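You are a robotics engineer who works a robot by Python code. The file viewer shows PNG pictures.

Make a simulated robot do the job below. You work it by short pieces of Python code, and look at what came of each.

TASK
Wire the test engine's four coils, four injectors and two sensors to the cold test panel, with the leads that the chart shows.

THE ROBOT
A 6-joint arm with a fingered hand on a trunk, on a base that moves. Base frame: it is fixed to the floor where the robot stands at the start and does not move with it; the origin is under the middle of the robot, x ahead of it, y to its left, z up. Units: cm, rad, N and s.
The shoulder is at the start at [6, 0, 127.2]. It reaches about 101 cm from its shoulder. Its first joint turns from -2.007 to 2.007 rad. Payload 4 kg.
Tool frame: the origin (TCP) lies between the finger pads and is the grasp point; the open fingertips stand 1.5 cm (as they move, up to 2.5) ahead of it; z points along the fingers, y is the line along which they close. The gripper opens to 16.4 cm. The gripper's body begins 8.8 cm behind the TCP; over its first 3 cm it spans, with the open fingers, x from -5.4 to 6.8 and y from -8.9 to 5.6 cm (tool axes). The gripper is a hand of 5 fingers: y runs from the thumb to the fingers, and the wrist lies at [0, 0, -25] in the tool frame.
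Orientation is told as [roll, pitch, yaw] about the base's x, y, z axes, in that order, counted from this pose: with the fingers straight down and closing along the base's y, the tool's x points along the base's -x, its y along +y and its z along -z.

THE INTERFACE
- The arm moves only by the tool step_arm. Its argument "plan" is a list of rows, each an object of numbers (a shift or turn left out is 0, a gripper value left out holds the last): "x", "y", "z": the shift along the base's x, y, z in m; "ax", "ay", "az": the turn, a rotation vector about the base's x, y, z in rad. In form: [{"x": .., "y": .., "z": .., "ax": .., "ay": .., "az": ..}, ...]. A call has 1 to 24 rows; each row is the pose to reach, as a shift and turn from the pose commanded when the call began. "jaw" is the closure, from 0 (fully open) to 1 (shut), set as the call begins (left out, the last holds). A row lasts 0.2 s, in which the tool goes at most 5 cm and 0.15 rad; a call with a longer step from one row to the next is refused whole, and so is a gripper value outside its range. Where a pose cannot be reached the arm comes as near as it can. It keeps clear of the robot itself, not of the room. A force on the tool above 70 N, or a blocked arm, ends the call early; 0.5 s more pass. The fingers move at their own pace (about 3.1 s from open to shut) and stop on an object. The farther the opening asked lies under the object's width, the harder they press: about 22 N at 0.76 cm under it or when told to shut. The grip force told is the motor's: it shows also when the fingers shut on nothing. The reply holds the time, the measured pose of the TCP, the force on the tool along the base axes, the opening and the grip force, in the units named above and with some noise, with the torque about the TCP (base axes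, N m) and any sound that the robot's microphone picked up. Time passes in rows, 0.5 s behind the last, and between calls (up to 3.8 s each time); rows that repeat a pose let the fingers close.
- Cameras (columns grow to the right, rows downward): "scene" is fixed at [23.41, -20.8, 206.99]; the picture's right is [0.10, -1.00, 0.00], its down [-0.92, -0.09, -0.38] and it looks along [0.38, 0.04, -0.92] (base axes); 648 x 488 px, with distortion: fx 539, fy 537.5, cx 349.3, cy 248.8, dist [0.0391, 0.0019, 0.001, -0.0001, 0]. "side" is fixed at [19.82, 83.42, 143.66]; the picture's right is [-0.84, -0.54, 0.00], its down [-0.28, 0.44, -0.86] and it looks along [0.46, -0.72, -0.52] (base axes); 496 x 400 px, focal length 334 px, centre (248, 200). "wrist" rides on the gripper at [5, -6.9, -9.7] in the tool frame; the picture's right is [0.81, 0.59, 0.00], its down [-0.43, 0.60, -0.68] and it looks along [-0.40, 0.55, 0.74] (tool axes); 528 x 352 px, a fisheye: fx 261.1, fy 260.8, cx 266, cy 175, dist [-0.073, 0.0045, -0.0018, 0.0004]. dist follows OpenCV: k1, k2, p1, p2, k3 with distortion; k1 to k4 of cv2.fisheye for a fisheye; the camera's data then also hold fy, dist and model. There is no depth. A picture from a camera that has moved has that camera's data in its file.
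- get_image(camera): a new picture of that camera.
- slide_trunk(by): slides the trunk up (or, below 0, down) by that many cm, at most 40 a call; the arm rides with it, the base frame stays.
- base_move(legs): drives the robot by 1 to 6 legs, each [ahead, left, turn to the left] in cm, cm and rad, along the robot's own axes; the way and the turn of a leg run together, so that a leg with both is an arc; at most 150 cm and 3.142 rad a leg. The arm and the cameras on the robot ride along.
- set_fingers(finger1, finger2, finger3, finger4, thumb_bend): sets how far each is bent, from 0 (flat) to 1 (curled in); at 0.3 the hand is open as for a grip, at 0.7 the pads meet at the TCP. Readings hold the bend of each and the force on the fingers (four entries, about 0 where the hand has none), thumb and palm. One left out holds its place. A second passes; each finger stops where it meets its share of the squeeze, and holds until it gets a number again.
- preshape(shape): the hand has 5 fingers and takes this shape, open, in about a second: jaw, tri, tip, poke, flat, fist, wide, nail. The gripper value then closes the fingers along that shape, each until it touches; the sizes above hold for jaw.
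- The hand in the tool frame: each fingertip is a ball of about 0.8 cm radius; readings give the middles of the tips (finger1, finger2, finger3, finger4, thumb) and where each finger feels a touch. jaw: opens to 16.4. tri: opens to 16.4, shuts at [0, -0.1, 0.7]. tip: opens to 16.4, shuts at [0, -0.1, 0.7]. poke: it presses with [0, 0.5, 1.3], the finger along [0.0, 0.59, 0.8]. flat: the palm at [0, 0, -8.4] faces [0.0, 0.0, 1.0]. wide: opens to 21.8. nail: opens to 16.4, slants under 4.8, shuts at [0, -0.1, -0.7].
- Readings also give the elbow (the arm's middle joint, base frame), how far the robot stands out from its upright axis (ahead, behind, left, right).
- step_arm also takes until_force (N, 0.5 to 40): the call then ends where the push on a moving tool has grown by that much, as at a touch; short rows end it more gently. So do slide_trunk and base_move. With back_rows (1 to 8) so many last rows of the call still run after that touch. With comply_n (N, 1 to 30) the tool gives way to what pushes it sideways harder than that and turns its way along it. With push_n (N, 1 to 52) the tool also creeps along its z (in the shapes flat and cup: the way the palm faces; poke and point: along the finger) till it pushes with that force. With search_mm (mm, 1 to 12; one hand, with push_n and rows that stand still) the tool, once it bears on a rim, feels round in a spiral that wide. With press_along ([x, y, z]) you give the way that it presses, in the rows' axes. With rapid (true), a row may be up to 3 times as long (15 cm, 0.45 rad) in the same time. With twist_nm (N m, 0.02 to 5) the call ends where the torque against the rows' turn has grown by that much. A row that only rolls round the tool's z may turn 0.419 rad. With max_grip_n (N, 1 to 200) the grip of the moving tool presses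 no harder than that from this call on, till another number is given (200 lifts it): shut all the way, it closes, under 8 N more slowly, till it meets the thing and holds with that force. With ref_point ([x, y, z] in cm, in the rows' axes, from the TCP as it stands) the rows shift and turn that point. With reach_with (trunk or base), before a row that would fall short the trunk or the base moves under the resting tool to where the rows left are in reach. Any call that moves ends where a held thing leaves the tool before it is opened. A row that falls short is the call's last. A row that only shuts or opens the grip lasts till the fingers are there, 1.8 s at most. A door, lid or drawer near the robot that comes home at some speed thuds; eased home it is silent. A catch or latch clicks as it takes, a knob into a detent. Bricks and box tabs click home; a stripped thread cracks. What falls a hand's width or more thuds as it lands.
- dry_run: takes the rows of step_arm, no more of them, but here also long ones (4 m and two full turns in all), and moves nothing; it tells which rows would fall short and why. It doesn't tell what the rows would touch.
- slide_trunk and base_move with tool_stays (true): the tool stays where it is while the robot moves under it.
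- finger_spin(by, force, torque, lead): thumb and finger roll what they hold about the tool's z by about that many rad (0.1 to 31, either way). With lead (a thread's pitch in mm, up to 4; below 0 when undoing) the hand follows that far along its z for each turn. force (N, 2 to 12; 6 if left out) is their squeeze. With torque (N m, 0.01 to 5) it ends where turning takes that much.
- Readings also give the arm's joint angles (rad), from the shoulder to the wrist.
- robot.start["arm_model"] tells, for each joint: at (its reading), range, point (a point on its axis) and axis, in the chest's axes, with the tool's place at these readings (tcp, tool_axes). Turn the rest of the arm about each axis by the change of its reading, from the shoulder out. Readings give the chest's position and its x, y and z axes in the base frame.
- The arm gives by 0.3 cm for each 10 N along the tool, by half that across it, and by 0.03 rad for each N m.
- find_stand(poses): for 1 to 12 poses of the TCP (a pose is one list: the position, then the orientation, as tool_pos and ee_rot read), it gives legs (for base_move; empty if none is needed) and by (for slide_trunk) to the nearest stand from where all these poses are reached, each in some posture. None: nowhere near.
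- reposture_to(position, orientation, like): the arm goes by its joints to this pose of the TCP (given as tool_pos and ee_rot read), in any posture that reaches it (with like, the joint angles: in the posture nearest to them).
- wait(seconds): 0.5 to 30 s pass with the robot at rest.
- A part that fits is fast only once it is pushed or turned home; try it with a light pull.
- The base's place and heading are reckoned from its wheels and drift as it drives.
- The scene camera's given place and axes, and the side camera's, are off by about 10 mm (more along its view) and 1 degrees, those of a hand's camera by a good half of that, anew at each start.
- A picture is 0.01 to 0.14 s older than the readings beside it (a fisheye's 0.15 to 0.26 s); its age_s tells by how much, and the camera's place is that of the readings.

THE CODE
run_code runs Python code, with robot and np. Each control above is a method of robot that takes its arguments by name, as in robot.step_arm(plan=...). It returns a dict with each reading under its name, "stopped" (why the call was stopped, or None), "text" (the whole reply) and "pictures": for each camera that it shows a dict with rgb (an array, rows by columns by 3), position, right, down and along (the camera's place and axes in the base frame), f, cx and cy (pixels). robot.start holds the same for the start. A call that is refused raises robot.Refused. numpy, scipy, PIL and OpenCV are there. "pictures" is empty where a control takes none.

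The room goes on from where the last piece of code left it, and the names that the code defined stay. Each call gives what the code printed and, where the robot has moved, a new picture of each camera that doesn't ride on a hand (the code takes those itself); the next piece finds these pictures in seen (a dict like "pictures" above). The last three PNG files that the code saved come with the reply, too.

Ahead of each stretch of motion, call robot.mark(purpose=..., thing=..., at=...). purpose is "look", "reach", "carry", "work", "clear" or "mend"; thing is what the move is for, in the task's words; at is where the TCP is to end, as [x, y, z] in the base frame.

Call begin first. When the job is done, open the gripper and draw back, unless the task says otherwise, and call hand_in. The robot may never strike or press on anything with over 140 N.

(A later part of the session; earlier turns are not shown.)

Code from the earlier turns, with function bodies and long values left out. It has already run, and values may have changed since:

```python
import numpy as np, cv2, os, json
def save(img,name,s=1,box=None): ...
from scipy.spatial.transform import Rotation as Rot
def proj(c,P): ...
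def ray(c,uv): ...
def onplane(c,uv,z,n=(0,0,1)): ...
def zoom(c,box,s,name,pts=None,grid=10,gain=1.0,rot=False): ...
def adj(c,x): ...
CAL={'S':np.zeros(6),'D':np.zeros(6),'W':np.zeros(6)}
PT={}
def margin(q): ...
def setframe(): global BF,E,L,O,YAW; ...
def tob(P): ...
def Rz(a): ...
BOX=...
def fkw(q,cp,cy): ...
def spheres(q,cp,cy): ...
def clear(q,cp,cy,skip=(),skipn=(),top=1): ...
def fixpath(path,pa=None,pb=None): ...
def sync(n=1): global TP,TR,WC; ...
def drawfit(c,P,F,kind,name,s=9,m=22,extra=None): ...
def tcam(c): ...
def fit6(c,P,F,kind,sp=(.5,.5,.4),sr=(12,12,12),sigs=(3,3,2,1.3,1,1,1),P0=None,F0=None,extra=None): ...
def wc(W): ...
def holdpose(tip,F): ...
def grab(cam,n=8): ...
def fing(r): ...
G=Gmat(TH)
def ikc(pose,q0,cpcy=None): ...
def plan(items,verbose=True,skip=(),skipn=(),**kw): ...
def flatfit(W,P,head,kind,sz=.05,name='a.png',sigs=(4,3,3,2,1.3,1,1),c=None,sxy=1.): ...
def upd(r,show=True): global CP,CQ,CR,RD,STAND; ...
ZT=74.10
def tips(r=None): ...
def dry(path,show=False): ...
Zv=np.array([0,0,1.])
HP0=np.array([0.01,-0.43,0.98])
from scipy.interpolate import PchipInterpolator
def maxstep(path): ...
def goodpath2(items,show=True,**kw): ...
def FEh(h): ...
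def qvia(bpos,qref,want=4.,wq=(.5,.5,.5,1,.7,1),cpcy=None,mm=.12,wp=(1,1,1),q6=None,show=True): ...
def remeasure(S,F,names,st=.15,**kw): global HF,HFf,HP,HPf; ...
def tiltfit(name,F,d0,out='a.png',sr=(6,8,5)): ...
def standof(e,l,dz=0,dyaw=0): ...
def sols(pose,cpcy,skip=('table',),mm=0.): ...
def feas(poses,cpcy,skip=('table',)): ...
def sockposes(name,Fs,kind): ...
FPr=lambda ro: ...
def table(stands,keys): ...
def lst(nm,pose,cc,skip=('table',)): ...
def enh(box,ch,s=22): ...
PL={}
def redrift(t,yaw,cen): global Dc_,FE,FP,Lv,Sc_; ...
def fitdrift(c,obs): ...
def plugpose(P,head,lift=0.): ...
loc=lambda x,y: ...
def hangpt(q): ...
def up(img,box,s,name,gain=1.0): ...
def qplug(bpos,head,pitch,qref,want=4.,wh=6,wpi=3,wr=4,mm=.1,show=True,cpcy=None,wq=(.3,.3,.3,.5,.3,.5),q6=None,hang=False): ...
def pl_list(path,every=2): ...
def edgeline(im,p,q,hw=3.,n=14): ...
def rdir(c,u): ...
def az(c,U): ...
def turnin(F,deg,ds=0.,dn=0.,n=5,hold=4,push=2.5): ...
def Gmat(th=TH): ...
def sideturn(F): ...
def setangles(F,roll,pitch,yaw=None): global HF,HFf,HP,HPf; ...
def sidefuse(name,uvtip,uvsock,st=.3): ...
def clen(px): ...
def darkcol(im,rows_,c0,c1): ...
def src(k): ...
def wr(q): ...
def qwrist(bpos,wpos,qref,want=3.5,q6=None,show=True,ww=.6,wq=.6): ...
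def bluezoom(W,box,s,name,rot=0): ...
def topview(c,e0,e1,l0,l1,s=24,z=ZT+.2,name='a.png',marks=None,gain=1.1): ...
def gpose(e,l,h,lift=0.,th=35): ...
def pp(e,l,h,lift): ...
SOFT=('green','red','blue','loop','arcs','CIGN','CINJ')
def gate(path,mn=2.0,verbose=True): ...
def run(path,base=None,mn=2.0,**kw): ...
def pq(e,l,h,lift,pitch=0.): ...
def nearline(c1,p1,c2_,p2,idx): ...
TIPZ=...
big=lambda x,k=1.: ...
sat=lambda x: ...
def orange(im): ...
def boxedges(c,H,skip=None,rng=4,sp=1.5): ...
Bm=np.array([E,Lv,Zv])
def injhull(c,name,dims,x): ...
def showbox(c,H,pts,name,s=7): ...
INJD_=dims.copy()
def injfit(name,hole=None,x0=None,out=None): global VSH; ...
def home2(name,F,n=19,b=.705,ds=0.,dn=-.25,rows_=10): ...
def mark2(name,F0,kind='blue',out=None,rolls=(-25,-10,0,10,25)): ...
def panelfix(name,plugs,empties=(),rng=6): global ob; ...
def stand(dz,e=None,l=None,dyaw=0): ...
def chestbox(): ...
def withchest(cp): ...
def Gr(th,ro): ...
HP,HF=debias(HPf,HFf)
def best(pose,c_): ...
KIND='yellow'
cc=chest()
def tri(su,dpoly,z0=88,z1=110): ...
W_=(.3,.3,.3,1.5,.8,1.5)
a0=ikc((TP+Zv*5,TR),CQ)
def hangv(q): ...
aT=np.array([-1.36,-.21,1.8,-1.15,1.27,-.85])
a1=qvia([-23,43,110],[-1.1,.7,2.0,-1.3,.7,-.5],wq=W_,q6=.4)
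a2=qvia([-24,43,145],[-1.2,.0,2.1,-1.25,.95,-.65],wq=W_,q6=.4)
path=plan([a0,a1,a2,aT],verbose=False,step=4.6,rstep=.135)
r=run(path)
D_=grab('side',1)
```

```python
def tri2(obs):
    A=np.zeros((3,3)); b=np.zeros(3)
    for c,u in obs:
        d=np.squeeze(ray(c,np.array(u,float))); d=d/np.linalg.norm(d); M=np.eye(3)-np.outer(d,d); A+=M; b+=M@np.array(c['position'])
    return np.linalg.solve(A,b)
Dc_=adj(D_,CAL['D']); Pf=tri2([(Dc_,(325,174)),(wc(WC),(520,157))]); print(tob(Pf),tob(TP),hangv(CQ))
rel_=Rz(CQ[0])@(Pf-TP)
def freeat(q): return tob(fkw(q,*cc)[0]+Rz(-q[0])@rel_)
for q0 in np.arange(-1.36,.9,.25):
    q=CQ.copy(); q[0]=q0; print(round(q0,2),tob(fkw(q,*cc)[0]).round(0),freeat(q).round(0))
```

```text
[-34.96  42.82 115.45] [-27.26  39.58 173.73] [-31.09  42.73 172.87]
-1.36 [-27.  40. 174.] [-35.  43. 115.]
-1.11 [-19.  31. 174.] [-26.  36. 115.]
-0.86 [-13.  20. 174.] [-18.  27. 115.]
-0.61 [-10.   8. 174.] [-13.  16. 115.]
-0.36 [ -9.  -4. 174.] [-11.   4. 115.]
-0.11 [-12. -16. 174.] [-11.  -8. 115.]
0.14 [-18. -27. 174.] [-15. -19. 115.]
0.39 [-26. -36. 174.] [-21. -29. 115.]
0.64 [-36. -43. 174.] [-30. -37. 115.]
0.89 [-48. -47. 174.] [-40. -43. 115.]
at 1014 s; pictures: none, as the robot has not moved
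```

```python
def hangv(q):
    p,R=fkw(q,*cc)[:2]; Fw=R@HF; a=Fw[:,0]; n=Fw[:,2]; k=max(0,-a[2])
    return tob(p+R@HP-a*2.3-a*np.array([1,1,0])*6.5+n*np.array([1,1,0])*4*k)
def timed(qs,n=24,ramp=5):
    qs=np.array(qs); P=np.array([fkw(q,*cc)[0] for q in qs]); 
    d=[np.linalg.norm(np.diff([fkw(q,*cc)[0] for q in np.linspace(a,b,10)],axis=0),axis=1).sum() for a,b in zip(qs[:-1],qs[1:])]
    s=np.r_[0,np.cumsum(d)]; f=PchipInterpolator(s,qs); ss=np.linspace(0,s[-1],400)
    c=np.r_[0,np.cumsum(np.linalg.norm(np.diff([fkw(q,*cc)[0] for q in f(ss)],axis=0),axis=1))]
    i=np.arange(n); w=np.minimum(1,np.minimum((i+.7)/ramp,(n-i-.3)/ramp))
    Q=f(np.interp(np.cumsum(w)/w.sum()*c[-1],c,ss)); return fixpath([fkw(q,*cc)[:2] for q in Q]),Q
qm=CQ.copy(); qm[0]=-.75; qm2=CQ.copy(); qm2[0]=-.15
qS=qvia([-18,-42,171],[.42,-.12,1.8,-1.2,.85,-.6],wq=W_,q6=.4)
path,Q=timed([CQ,qm,qm2,qS],24,4.5); print(maxstep(path),dry(path),gate(path)); print([hangv(q).round(0).tolist() for q in Q[::3]],hangv(qS))
S=PT['cam']; F=FEh(36)
qP=ikc(holdpose(S+Zv*1.3-F[:,2]*4.5,F),[1.2,1.2,2.05,-1.8,-.9,-.05]); print(qP,clear(qP,*cc,top=3))
d1=qvia([-13,-48,152],[.68,.1,1.95,-1.45,.2,-.4],wq=(.3,.3,.3,1.5,2,1.5))
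d2=qvia([-12,-48,135],[.9,.45,1.85,-1.6,-.35,-.3],wq=(.3,.3,.3,1.5,2,1.5),q6=-.3)
d3=qvia([-23,-49,123],[1.1,.65,1.9,-1.65,-.5,-.2],wq=(.3,.3,.3,1.5,2,1.5),q6=-.3)
d4=qvia([-33,-39,108],[1.3,1.0,1.9,-1.75,-.75,-.1],wq=(.3,.3,.3,1.5,2,1.5),q6=-.3)
for q in (d1,d2,d3,d4,qP): print('hang',hangv(q).round(0),'wrist',wr(q),'F',(Bm@fkw(q,*cc)[1]@HF).round(2).T.tolist())
```

```text
via [-18. -42. 171.] [ 0.51 -0.1   1.79 -1.2   0.85 -0.6 ] (25.7, 'wall', 'f4tip') plug dir [-0.59 -0.8   0.13] from i1 102
   gate (31.9, (33.9, 'wall', 'kn'), 23)
(np.float64(4.447082481077917), 0.09013322890173306) True True
[[-32.0, 44.0, 173.0], [-26.0, 39.0, 173.0], [-17.0, 29.0, 173.0], [-11.0, 17.0, 173.0], [-9.0, 4.0, 173.0], [-10.0, -10.0, 173.0], [-11.0, -23.0, 172.0], [-12.0, -34.0, 171.0]] [-12.88 -36.47 170.29]
[ 1.31  1.15  1.98 -1.95 -0.98 -0.02] [(3.5, 'blue3~5', 'f4tip'), (3.5, 'blue3~6', 'f4tip'), (3.6, 'blue3~8', 'f1tip')]
   via [-13. -48. 152.] [ 0.74  0.11  1.95 -1.45  0.2  -0.4 ] (19.8, 'wall', 'f4tip') plug dir [-0.27 -0.96 -0.  ] from i1 92
   via [-12. -48. 135.] [ 0.93  0.41  1.91 -1.6  -0.35 -0.3 ] (18.8, 'wall', 'cam') plug dir [ 0.02 -0.93 -0.36] from i1 82
   via [-23. -49. 123.] [ 1.15  0.57  1.97 -1.65 -0.5  -0.2 ] (17.5, 'wall', 'f4pip') plug dir [-0.11 -0.78 -0.62] from i1 74
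   via [-33. -39. 108.] [ 1.36  0.87  2.03 -1.75 -0.75 -0.1 ] (14.2, 'chest', 'fore') plug dir [-0.11 -0.38 -0.92] from i1 58
hang [-10. -41. 151.] wrist [-25.2 -29.9 163.8] F [[-0.29, -0.96, -0.02], [-0.55, 0.19, -0.82], [0.79, -0.22, -0.58]]
hang [-10. -41. 135.] wrist [-28.9 -39.3 150.9] F [[-0.0, -0.93, -0.38], [-0.57, 0.31, -0.76], [0.82, 0.21, -0.53]]
hang [-19. -42. 123.] wrist [-38.7 -43.2 141.4] F [[-0.13, -0.76, -0.63], [-0.52, 0.6, -0.61], [0.85, 0.25, -0.47]]
hang [-28. -35. 109.] wrist [-49.7 -41.  126.3] F [[-0.13, -0.36, -0.92], [-0.42, 0.87, -0.27], [0.9, 0.35, -0.26]]
hang [-28. -21. 102.] wrist [-48.7 -36.1 115.3] F [[0.0, -0.0, -1.0], [-0.59, 0.81, -0.0], [0.81, 0.59, -0.0]]
at 1018 s; pictures: scene, side
```

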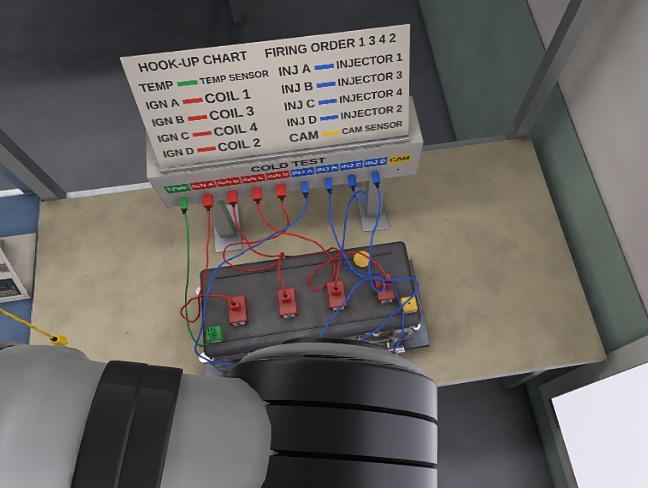

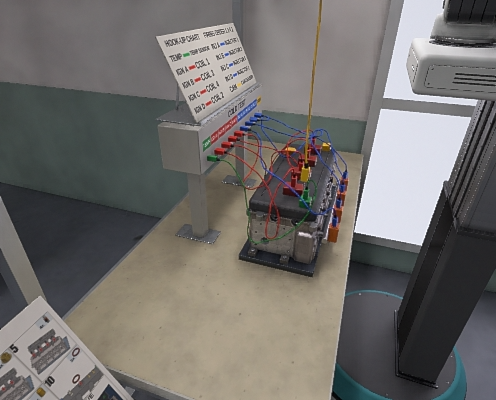

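```python
r=run(path); fing(r); sync(1); W_a=WC; D_a=grab('side',1); S_a=grab('scene',1)
save(WC['rgb'],'c.png',2); save(S_a['rgb'],'b.png',2)
```

```text
gate (31.9, (33.9, 'wall', 'kn'), 23)
t=1027.6 q [ 0.51 -0.12  1.8  -1.21  0.85 -0.59] stop:  ['touch: [[0.69, -0.21, 0.42], -, -, [-0.69, -0.15, 0.37], -]', 'stops so far: 1']
   err [-0.37 -0.16 -0.08] [-0.3  -0.09 -0.11] bench [-18.36 -42.12 170.74]
   bend 0.69 0.7 f1 [ 1.27 -0.22  0.78] f4 [-1.24 -0.05  0.66] forces [7.8, 0.0, 0.1, 7.4, 0.0, 0.1] F bench [-1.   0.4  0.1]
at 1028 s; pictures: scene, side, c.png, b.png
```

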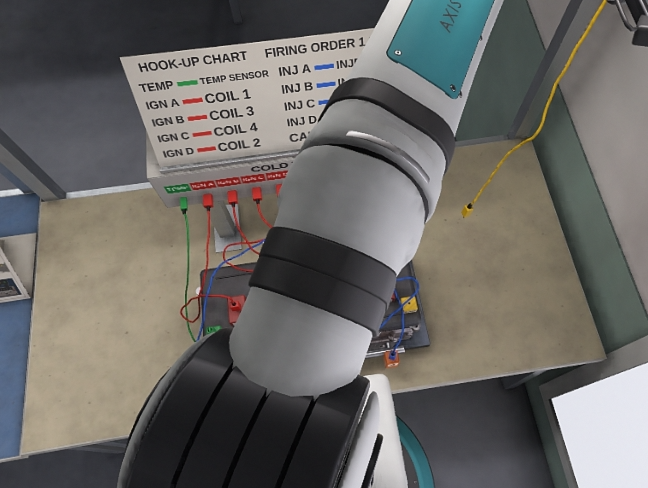

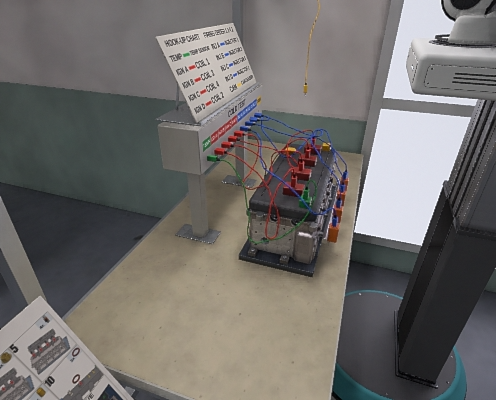

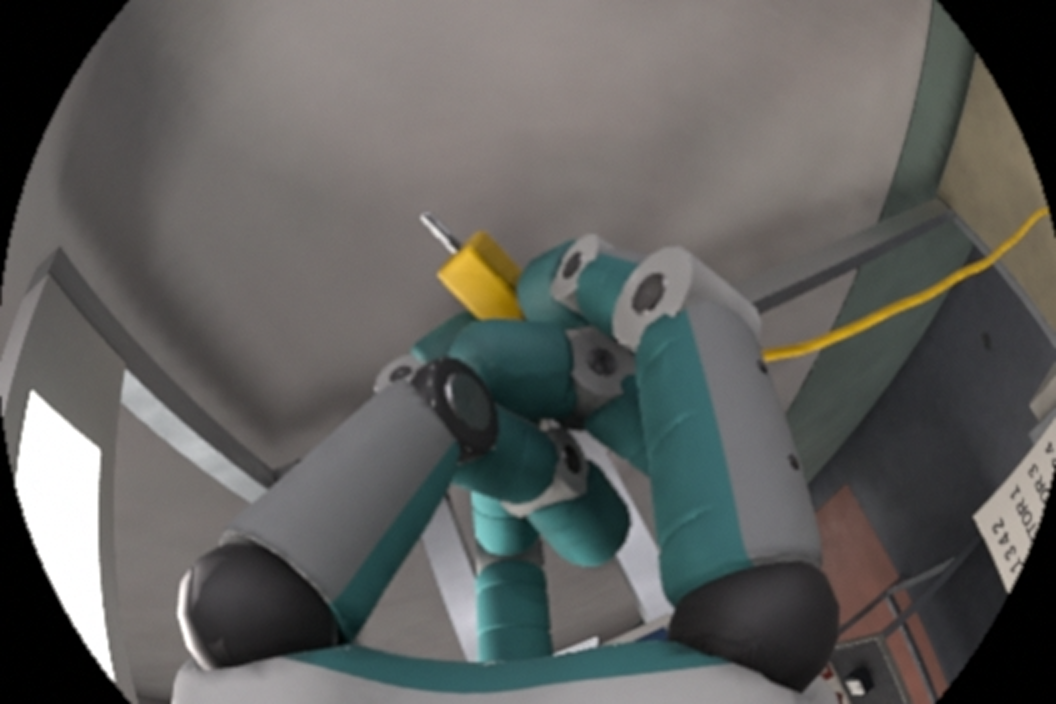

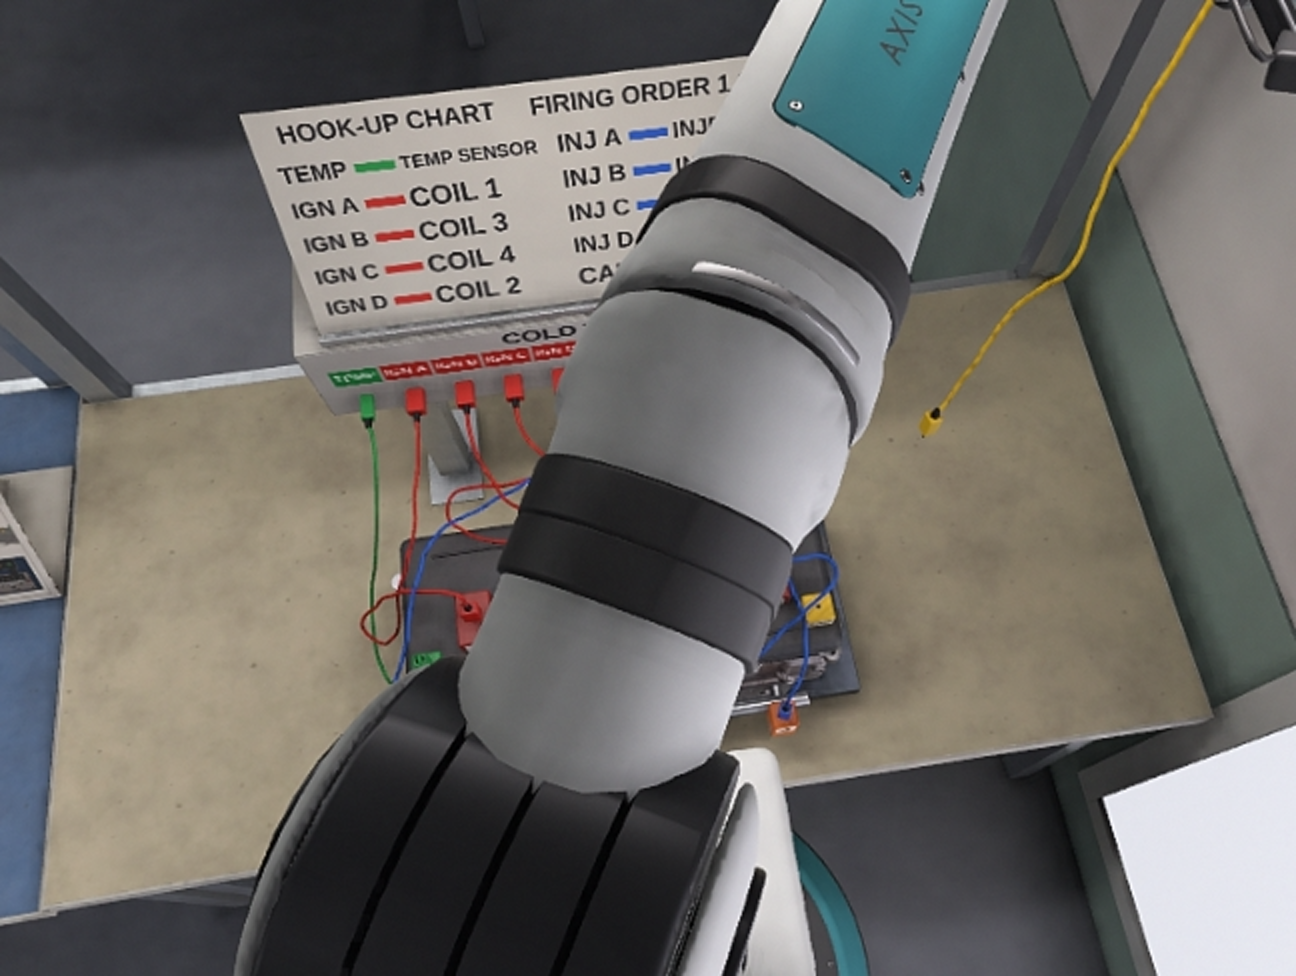

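```python
d2=qvia([-12.5,-49,136],[.9,.45,1.85,-1.6,-.35,-.3],wq=(.3,.3,.3,1.5,2,1.5),q6=-.3,show=False)
d3=qvia([-23,-50,124],[1.1,.65,1.9,-1.65,-.5,-.2],wq=(.3,.3,.3,1.5,2,1.5),q6=-.3,show=False)
d4=qvia([-32,-42,110],[1.3,1.0,1.9,-1.75,-.75,-.1],wq=(.3,.3,.3,1.5,2,1.5),q6=-.3,show=False)
path=goodpath2([d1,d2,d3,d4])
r=run(path); fing(r)
if not r['arrived']:
    z=tob(TP)[2]; rest=[q for q in (d1,d2,d3,d4) if tob(fkw(q,*cc)[0])[2]<z-5]
    path=goodpath2(rest); r=run(path); fing(r)
sync(6); save(WC['rgb'],'c.png',2)
def refit(W,pits=(0,15,30,45)):
    best=None
    for pi_ in pits:
        Fq_=HF0@Rot.from_euler('y',pi_,degrees=True).as_matrix(); c0=tips().mean(0); P0=c0+Fq_@(HF0.T@(HP0-c0))
        T=tips(); ex=lambda P,F_: np.array([((T-P)@F_)[:,1].mean()/.15,(((T-P)@F_)[:,2].mean()-TIPZ)/.15])
        o=fit6(tcam(W),P0,Fq_,KIND,extra=ex,sr=(5,10,5)); print(pi_,o[2]['cost'],np.degrees(Rot.from_matrix(G.T@o[1]).as_rotvec()).round(1),((T-o[0])@o[1]).round(2).tolist())
        if best is None or o[2]['cost']<best[2]['cost']: best=o
    return best[:2]
HP0,HF0=HP.copy(),HF.copy()
P_,F_=refit(WC); drawfit(tcam(WC),P_,F_,KIND,'a.png',8)
```

```text
rows 21 margin 0.21 dq 0.14 q end [ 1.36  0.83  2.   -1.75 -0.75 -0.1 ] min clear [(15.8, 'chest', 'fore', 20), (16.3, 'chest', 'fore', 19)] end (15.8, 'chest', 'fore', 20)
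   way [[-18, -43, 169], [-16, -46, 163], [-14, -47, 156], [-12, -49, 149], [-11, -49, 142], [-13, -49, 135], [-18, -50, 130], [-22, -50, 125], [-27, -48, 119], [-30, -45, 114], [-32, -42, 110]] min|j6| 0.040 dry True
   gate (13.8, (15.8, 'chest', 'fore'), 20)
t=1037.5 q [ 1.35  0.83  2.   -1.75 -0.75 -0.1 ] stop:  ['touch: [[0.65, -0.19, 0.53], -, -, [-0.66, -0.07, 0.41], -]', 'stops so far: 1']
   err [ 0.04  0.03 -0.02] [0.06 0.02 0.22] bench [-31.95 -41.98 109.98]
   bend 0.69 0.7 f1 [ 1.27 -0.22  0.78] f4 [-1.24 -0.05  0.66] forces [7.5, 0.0, 0.1, 7.6, 0.0, 0.1] F bench [-0.1  0.3 -0.5]
0 44 [-0.9 -5.2 -0.8] [[-0.9, 1.43, -0.17], [-1.07, -1.08, -0.19]]
15 38 [-3.5 31.6 -0.4] [[-0.83, 1.3, -0.06], [-0.94, -1.21, -0.31]]
30 34 [-3.4 35.5 -3.7] [[-0.87, 1.23, -0.17], [-0.85, -1.28, -0.38]]
45 34 [-3.2 36.1 -3.4] [[-0.87, 1.22, -0.16], [-0.86, -1.29, -0.37]]
at 1038 s; pictures: scene, side, c.png, a.png
```

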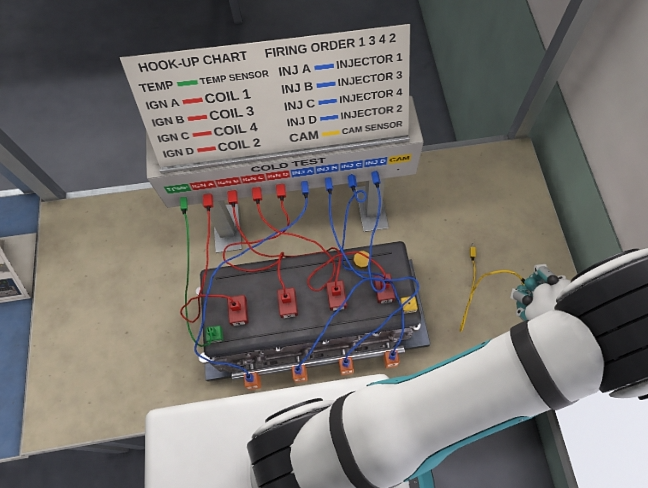

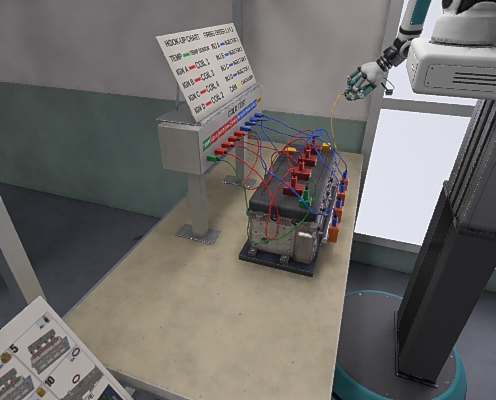

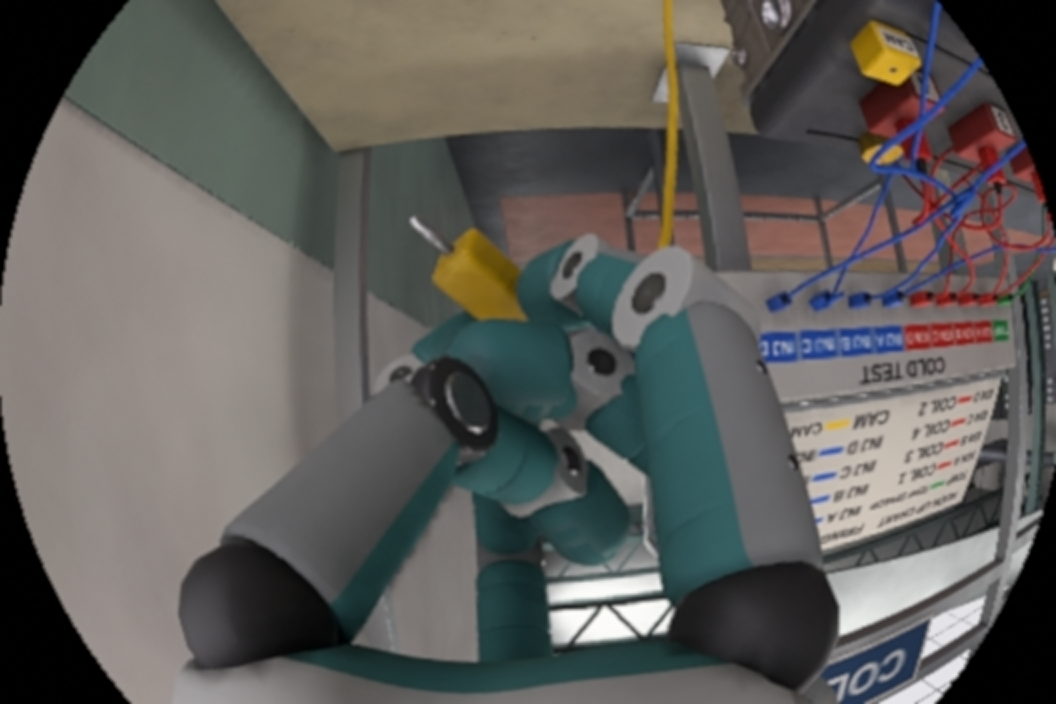

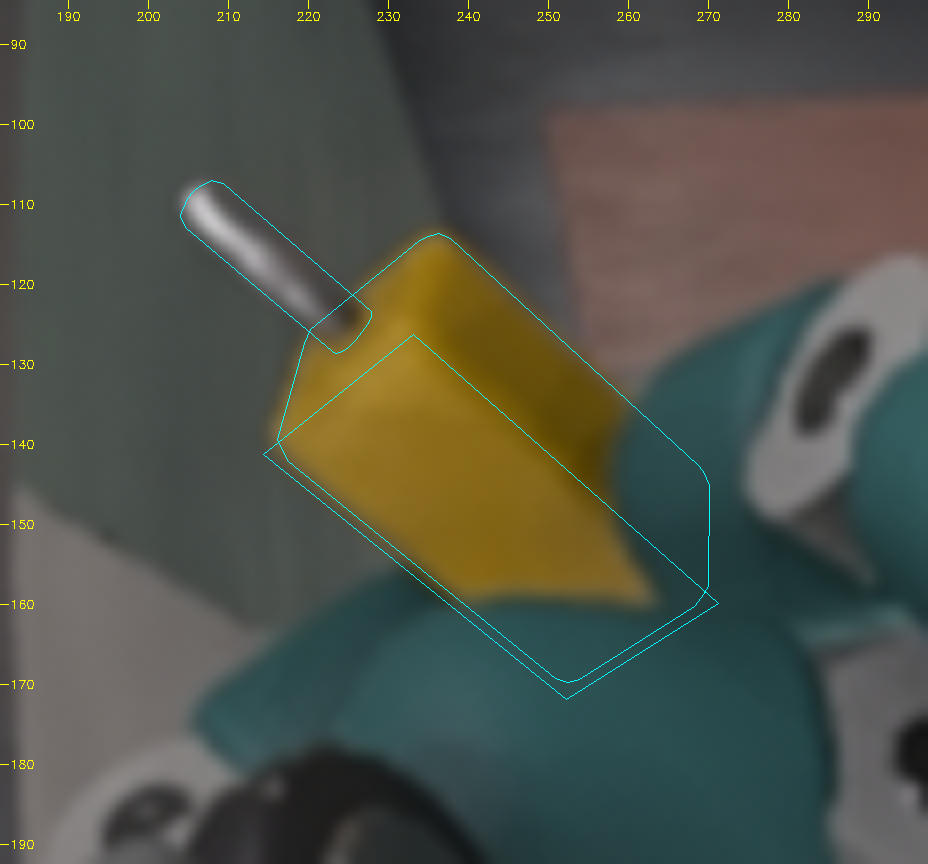

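```python
HP,HF=P_,F_; HP0,HF0=HP.copy(),HF.copy()
sync(8); P_,F_=refit(WC,(0,)); HP,HF=P_,F_
S_=grab('scene',8); Sc_=adj(S_,CAL['S'])
uvp=np.array([473.,254.]); Y2=flatfit(None,onplane(Sc_,uvp,ZT+.65),YAW+0,'yellow',c=Sc_,name='b.png')
sk=('table',)+tuple(k for k in BOX if k.startswith(SOFT))
def Ftilt(h,t): return FEh(h)@Rot.from_euler('y',t,degrees=True).as_matrix()
for dz in (0,-12):
  c_=stand(dz); withchest(c_[0])
  for h in (15,25,36,50):
    for t in (8,12,16,22):
        ss=[s for s in sols(holdpose(S,Ftilt(h,t)),c_,sk,-.1) if s[1][4]<0 and s[1][3]<0]
        if ss: m,q,cl=ss[0]; print(dz,h,t,'m %.2f'%m,q.round(2),clear(q,*c_,skip=sk,top=2))
chestbox(); print(Bm@Ftilt(36,16)[:,0])
zoom(WC,(400,0,500,100),10,'c.png')
```

```text
0 35 [-4.1 34.6 -4.1] [[-0.88, 1.24, -0.17], [-0.83, -1.27, -0.4]]
flat: bench [-10.58 -43.65  74.75] head 3.1 (bench -10.6) moved [  0.39   0.25   0.   -10.59] sd [0.06 0.04 0.05 1.8 ] cost 46
0 15 8 m -0.01 [ 1.35  1.5   1.93 -1.53 -1.43 -0.21] [(2.0, 'cam', 'f4tip'), (2.1, 'c4', 'f1tip')]
0 15 12 m 0.05 [ 1.32  1.45  1.98 -1.49 -1.37 -0.22] [(2.0, 'c4', 'f1tip'), (2.0, 'cam', 'f4tip')]
0 15 16 m 0.10 [ 1.3   1.4   2.03 -1.44 -1.31 -0.22] [(1.9, 'c4', 'f1tip'), (1.9, 'cam', 'f4tip')]
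0 15 22 m 0.19 [ 1.25  1.33  2.09 -1.36 -1.22 -0.23] [(1.8, 'c4', 'f1tip'), (1.9, 'cam', 'f4tip')]
0 25 8 m 0.02 [ 1.33  1.48  1.84 -1.7  -1.4  -0.1 ] [(2.0, 'cam', 'f4tip'), (2.3, 'c4', 'f1tip')]
0 25 12 m 0.08 [ 1.32  1.43  1.89 -1.67 -1.33 -0.11] [(2.0, 'cam', 'f4tip'), (2.1, 'c4', 'f1tip')]
0 25 16 m 0.15 [ 1.29  1.39  1.94 -1.63 -1.27 -0.12] [(1.9, 'cam', 'f4tip'), (2.0, 'c4', 'f1tip')]
0 25 22 m 0.24 [ 1.25  1.32  2.01 -1.57 -1.17 -0.13] [(1.8, 'c4', 'f1tip'), (1.9, 'cam', 'f4tip')]
0 36 8 m 0.01 [ 1.3   1.48  1.73 -1.88 -1.4   0.02] [(2.0, 'cam', 'f4tip'), (2.5, 'c4', 'f1tip')]
0 36 12 m 0.08 [ 1.29  1.43  1.78 -1.86 -1.33  0.01] [(2.0, 'cam', 'f4tip'), (2.3, 'c4', 'f1tip')]
0 36 16 m 0.15 [ 1.27  1.38  1.83 -1.83 -1.26  0.  ] [(1.9, 'cam', 'f4tip'), (2.2, 'c4', 'f1tip')]
0 36 22 m 0.25 [ 1.23  1.31  1.9  -1.79 -1.16 -0.01] [(1.9, 'cam', 'f4tip'), (2.0, 'c4', 'f1tip')]
0 50 8 m -0.05 [ 1.24  1.5   1.57 -2.08 -1.46  0.15] [(2.0, 'cam', 'f4tip'), (2.8, 'c4', 'f1tip')]
0 50 12 m 0.03 [ 1.23  1.44  1.63 -2.07 -1.39  0.14] [(2.0, 'cam', 'f4tip'), (2.6, 'c4', 'f1tip')]
0 50 16 m 0.10 [ 1.21  1.4   1.68 -2.06 -1.31  0.13] [(2.0, 'cam', 'f4tip'), (2.5, 'c4', 'f1tip')]
0 50 22 m 0.21 [ 1.18  1.33  1.76 -2.04 -1.2   0.12] [(1.9, 'cam', 'f4tip'), (2.2, 'c4', 'f1tip')]
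-12 15 8 m -0.01 [ 1.35  1.15  2.24 -1.53 -1.43 -0.17] [(2.0, 'cam', 'f4tip'), (2.1, 'c4', 'f1tip')]
-12 15 12 m 0.05 [ 1.32  1.09  2.28 -1.5  -1.36 -0.16] [(2.0, 'c4', 'f1tip'), (2.0, 'cam', 'f4tip')]
-12 15 16 m 0.11 [ 1.3   1.04  2.31 -1.46 -1.3  -0.14] [(1.9, 'c4', 'f1tip'), (1.9, 'cam', 'f4tip')]
-12 15 22 m 0.20 [ 1.25  0.96  2.36 -1.4  -1.2  -0.12] [(1.1, 'chest', 'wrist'), (1.8, 'c4', 'f1tip')]
-12 25 8 m 0.01 [ 1.33  1.13  2.14 -1.71 -1.4  -0.05] [(2.0, 'cam', 'f4tip'), (2.3, 'c4', 'f1tip')]
-12 25 12 m 0.08 [ 1.32  1.08  2.18 -1.69 -1.34 -0.04] [(2.0, 'cam', 'f4tip'), (2.1, 'c4', 'f1tip')]
-12 25 16 m 0.14 [ 1.29  1.03  2.22 -1.66 -1.27 -0.03] [(1.9, 'cam', 'f4tip'), (2.0, 'c4', 'f1tip')]
-12 25 22 m 0.24 [ 1.25  0.95  2.27 -1.62 -1.17 -0.02] [(1.8, 'c4', 'f1tip'), (1.9, 'cam', 'f4tip')]
-12 36 8 m -0.00 [ 1.3   1.14  2.02 -1.89 -1.42  0.06] [(2.0, 'cam', 'f4tip'), (2.5, 'c4', 'f1tip')]
-12 36 12 m 0.06 [ 1.28  1.09  2.06 -1.87 -1.35  0.07] [(2.0, 'cam', 'f4tip'), (2.3, 'c4', 'f1tip')]
-12 36 16 m 0.13 [ 1.27  1.04  2.1  -1.86 -1.28  0.08] [(1.9, 'cam', 'f4tip'), (2.2, 'c4', 'f1tip')]
-12 36 22 m 0.23 [ 1.23  0.96  2.16 -1.83 -1.18  0.09] [(1.9, 'cam', 'f4tip'), (2.0, 'c4', 'f1tip')]
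-12 50 8 m -0.07 [ 1.24  1.16  1.86 -2.08 -1.48  0.18] [(2.0, 'cam', 'f4tip'), (2.8, 'c4', 'f1tip')]
-12 50 12 m 0.00 [ 1.23  1.11  1.91 -2.08 -1.41  0.19] [(2.0, 'cam', 'f4tip'), (2.6, 'c4', 'f1tip')]
-12 50 16 m 0.07 [ 1.21  1.06  1.95 -2.07 -1.34  0.19] [(2.0, 'cam', 'f4tip'), (2.5, 'c4', 'f1tip')]
-12 50 22 m 0.17 [ 1.18  0.99  2.01 -2.06 -1.24  0.2 ] [(1.9, 'cam', 'f4tip'), (2.2, 'c4', 'f1tip')]
[-0.22 -0.16 -0.96]
at 1038 s; pictures: b.png, c.png
```

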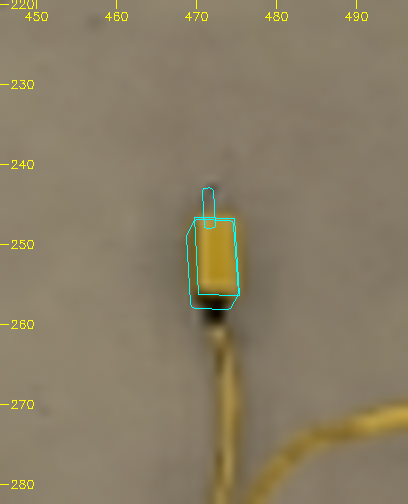

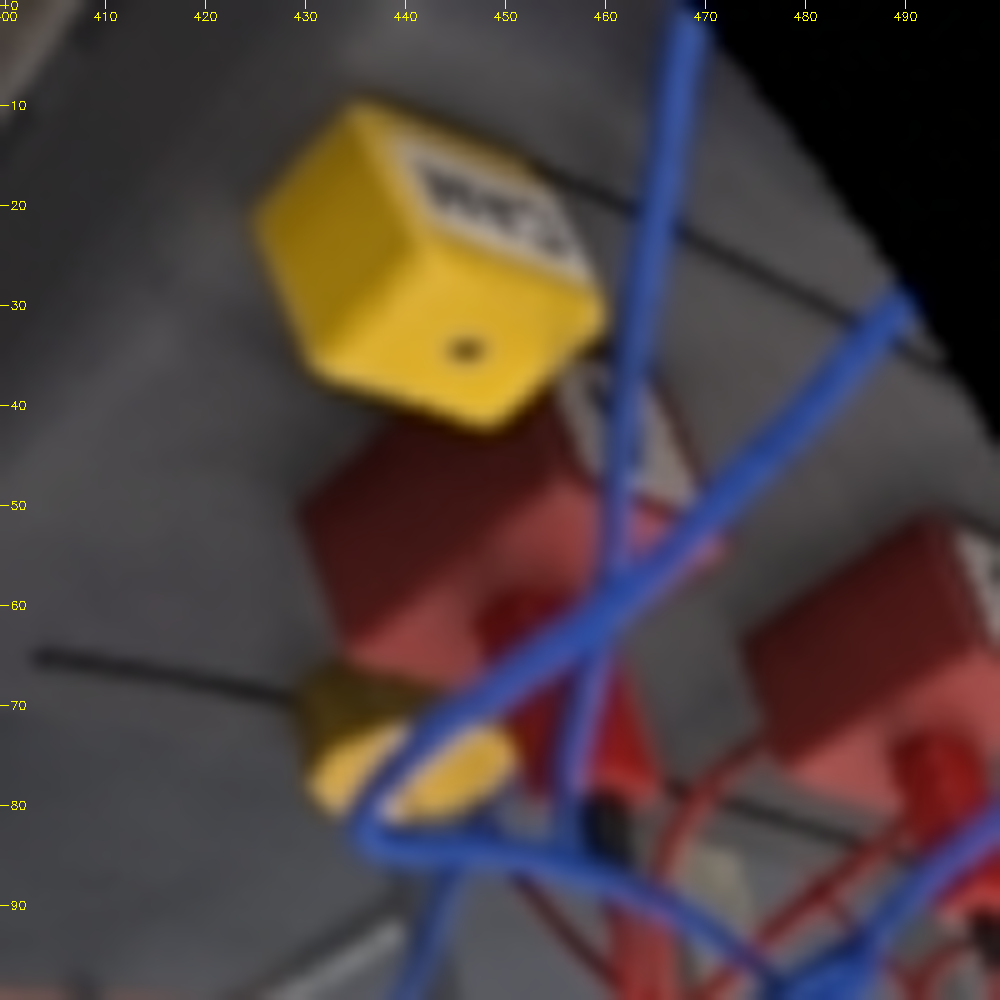

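```python
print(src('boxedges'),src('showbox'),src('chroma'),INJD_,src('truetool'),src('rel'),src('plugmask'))
PL['ya']=('yellow',Y2[0],Y2[1]); W_far=WC
c=wc(WC); print(proj(c,PT['cam']),[ (k,proj(c,PT[k]).round(1)) for k in ('INJD','INJC','INJB','INJA','IGND','CAM')])
zoom(S_,(395,288,425,318),28,'b.png',grid=5)
```

```text
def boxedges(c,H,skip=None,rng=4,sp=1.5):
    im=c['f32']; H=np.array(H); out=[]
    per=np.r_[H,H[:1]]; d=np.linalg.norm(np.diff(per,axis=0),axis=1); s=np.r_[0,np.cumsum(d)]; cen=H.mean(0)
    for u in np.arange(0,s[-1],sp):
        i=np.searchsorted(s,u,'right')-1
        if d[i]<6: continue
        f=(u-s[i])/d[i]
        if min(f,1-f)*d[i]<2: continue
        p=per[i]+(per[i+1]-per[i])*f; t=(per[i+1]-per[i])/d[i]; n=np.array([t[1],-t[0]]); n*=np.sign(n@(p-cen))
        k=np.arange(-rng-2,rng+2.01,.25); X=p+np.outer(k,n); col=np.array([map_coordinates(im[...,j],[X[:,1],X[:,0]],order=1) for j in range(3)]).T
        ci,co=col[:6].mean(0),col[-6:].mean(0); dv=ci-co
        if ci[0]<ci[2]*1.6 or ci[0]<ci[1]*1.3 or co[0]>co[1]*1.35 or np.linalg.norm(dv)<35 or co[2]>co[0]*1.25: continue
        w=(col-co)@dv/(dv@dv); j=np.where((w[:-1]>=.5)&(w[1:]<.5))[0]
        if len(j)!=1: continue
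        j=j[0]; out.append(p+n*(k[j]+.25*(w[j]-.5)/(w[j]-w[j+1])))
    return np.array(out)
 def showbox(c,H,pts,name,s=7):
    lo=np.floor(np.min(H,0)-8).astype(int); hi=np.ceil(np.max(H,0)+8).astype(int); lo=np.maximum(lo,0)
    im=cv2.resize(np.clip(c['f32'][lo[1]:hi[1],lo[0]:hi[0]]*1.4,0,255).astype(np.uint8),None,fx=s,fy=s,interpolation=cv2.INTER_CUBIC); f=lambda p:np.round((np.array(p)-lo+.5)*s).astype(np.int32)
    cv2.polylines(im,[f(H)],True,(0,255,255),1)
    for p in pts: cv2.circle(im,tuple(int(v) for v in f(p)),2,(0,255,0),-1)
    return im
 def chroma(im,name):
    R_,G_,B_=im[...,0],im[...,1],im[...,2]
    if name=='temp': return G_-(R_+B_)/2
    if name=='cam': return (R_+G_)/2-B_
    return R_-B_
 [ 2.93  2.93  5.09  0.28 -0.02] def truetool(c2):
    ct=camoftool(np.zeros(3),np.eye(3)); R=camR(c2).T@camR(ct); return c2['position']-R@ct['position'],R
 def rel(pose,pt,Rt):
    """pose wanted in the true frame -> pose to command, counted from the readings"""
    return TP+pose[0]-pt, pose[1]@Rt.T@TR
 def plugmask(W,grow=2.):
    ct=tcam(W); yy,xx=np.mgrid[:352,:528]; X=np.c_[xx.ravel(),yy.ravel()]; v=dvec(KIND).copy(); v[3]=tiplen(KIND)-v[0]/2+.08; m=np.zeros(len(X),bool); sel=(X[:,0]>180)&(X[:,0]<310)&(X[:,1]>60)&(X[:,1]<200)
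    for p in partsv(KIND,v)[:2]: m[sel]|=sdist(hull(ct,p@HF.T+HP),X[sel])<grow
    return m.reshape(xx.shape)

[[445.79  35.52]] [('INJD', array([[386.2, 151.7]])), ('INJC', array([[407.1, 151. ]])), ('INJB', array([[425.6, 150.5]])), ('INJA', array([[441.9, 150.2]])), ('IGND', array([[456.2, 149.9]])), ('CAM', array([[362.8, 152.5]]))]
at 1038 s; pictures: b.png
```

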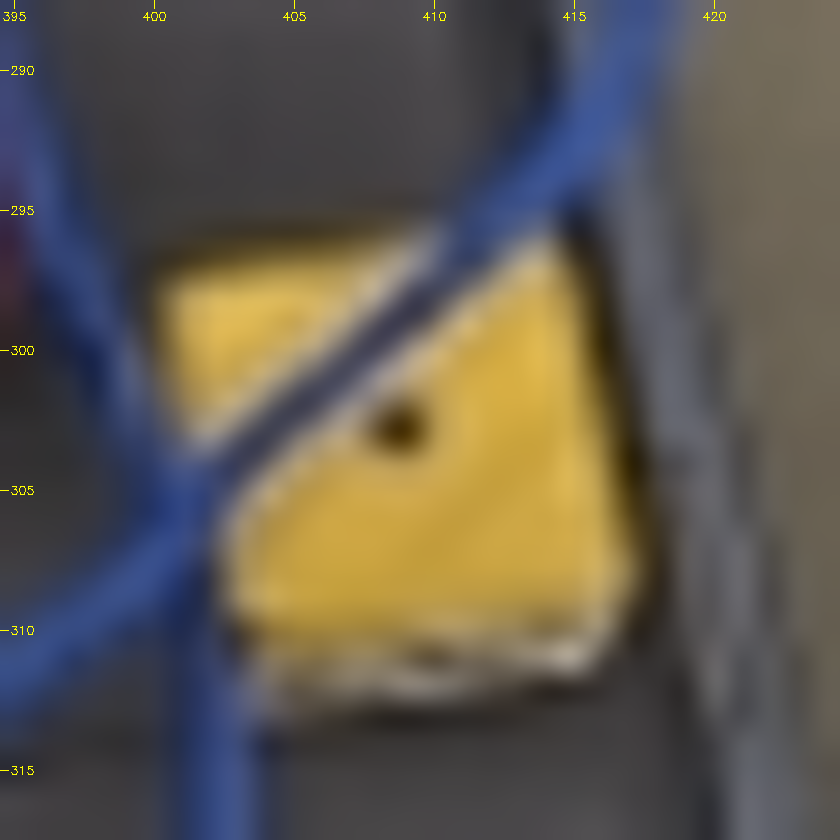

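```python
S=PT['cam']; F=FEh(30)
g1=holdpose(S-F[:,2]*5.5+Zv*2.6,Ftilt(30,24)); q1=ikc(g1,CQ); print(q1,clear(q1,*cc,top=3))
path=goodpath2([q1]); r=run(path); fing(r); sync(10)
HP0,HF0=HP.copy(),HF.copy(); HP,HF=refit(WC,(0,)); drawfit(tcam(WC),HP,HF,KIND,'a.png',8)
save(WC['rgb'],'c.png',2); S_=grab('scene',6); zoom(S_,(360,240,500,370),7,'b.png'); W_mid=WC
```

```text
[ 1.39  1.22  2.01 -1.83 -1.12 -0.02] [(3.0, 'blue3~6', 'f4tip'), (3.1, 'blue3~5', 'f4tip'), (3.4, 'blue3~7', 'f1tip')]
rows 7 margin 0.29 dq 0.07 q end [ 1.39  1.22  2.01 -1.83 -1.12 -0.02] min clear [(3.3, 'blue3~6', 'f4tip', 6), (3.8, 'blue3~7', 'f1tip', 5)] end (3.3, 'blue3~6', 'f4tip', 6)
   way [[-32, -40, 109], [-32, -38, 107], [-32, -35, 106], [-32, -31, 104], [-32, -28, 103], [-32, -25, 103], [-32, -23, 103]] min|j6| 0.783 dry True
   gate (7.2, (9.2, 'chest', 'fore'), 6)
t=1039.5 q [ 1.38  1.21  2.01 -1.83 -1.12 -0.02] stop:  ['touch: [[0.69, -0.2, 0.53], -, -, [-0.7, -0.11, 0.39], -]', 'stops so far: 1']
   err [0.21 0.15 0.09] [-0.1   0.02  0.04] bench [-31.72 -23.35 102.62]
   bend 0.69 0.7 f1 [ 1.27 -0.22  0.78] f4 [-1.24 -0.05  0.66] forces [7.6, 0.0, 0.0, 7.6, 0.0, 0.0] F bench [-0.6 -1.  -0.1]
0 42 [-3.9 30.9 -4.9] [[-0.92, 1.23, -0.12], [-0.85, -1.28, -0.34]]
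at 1044 s; pictures: scene, side, a.png, c.png, b.png
```

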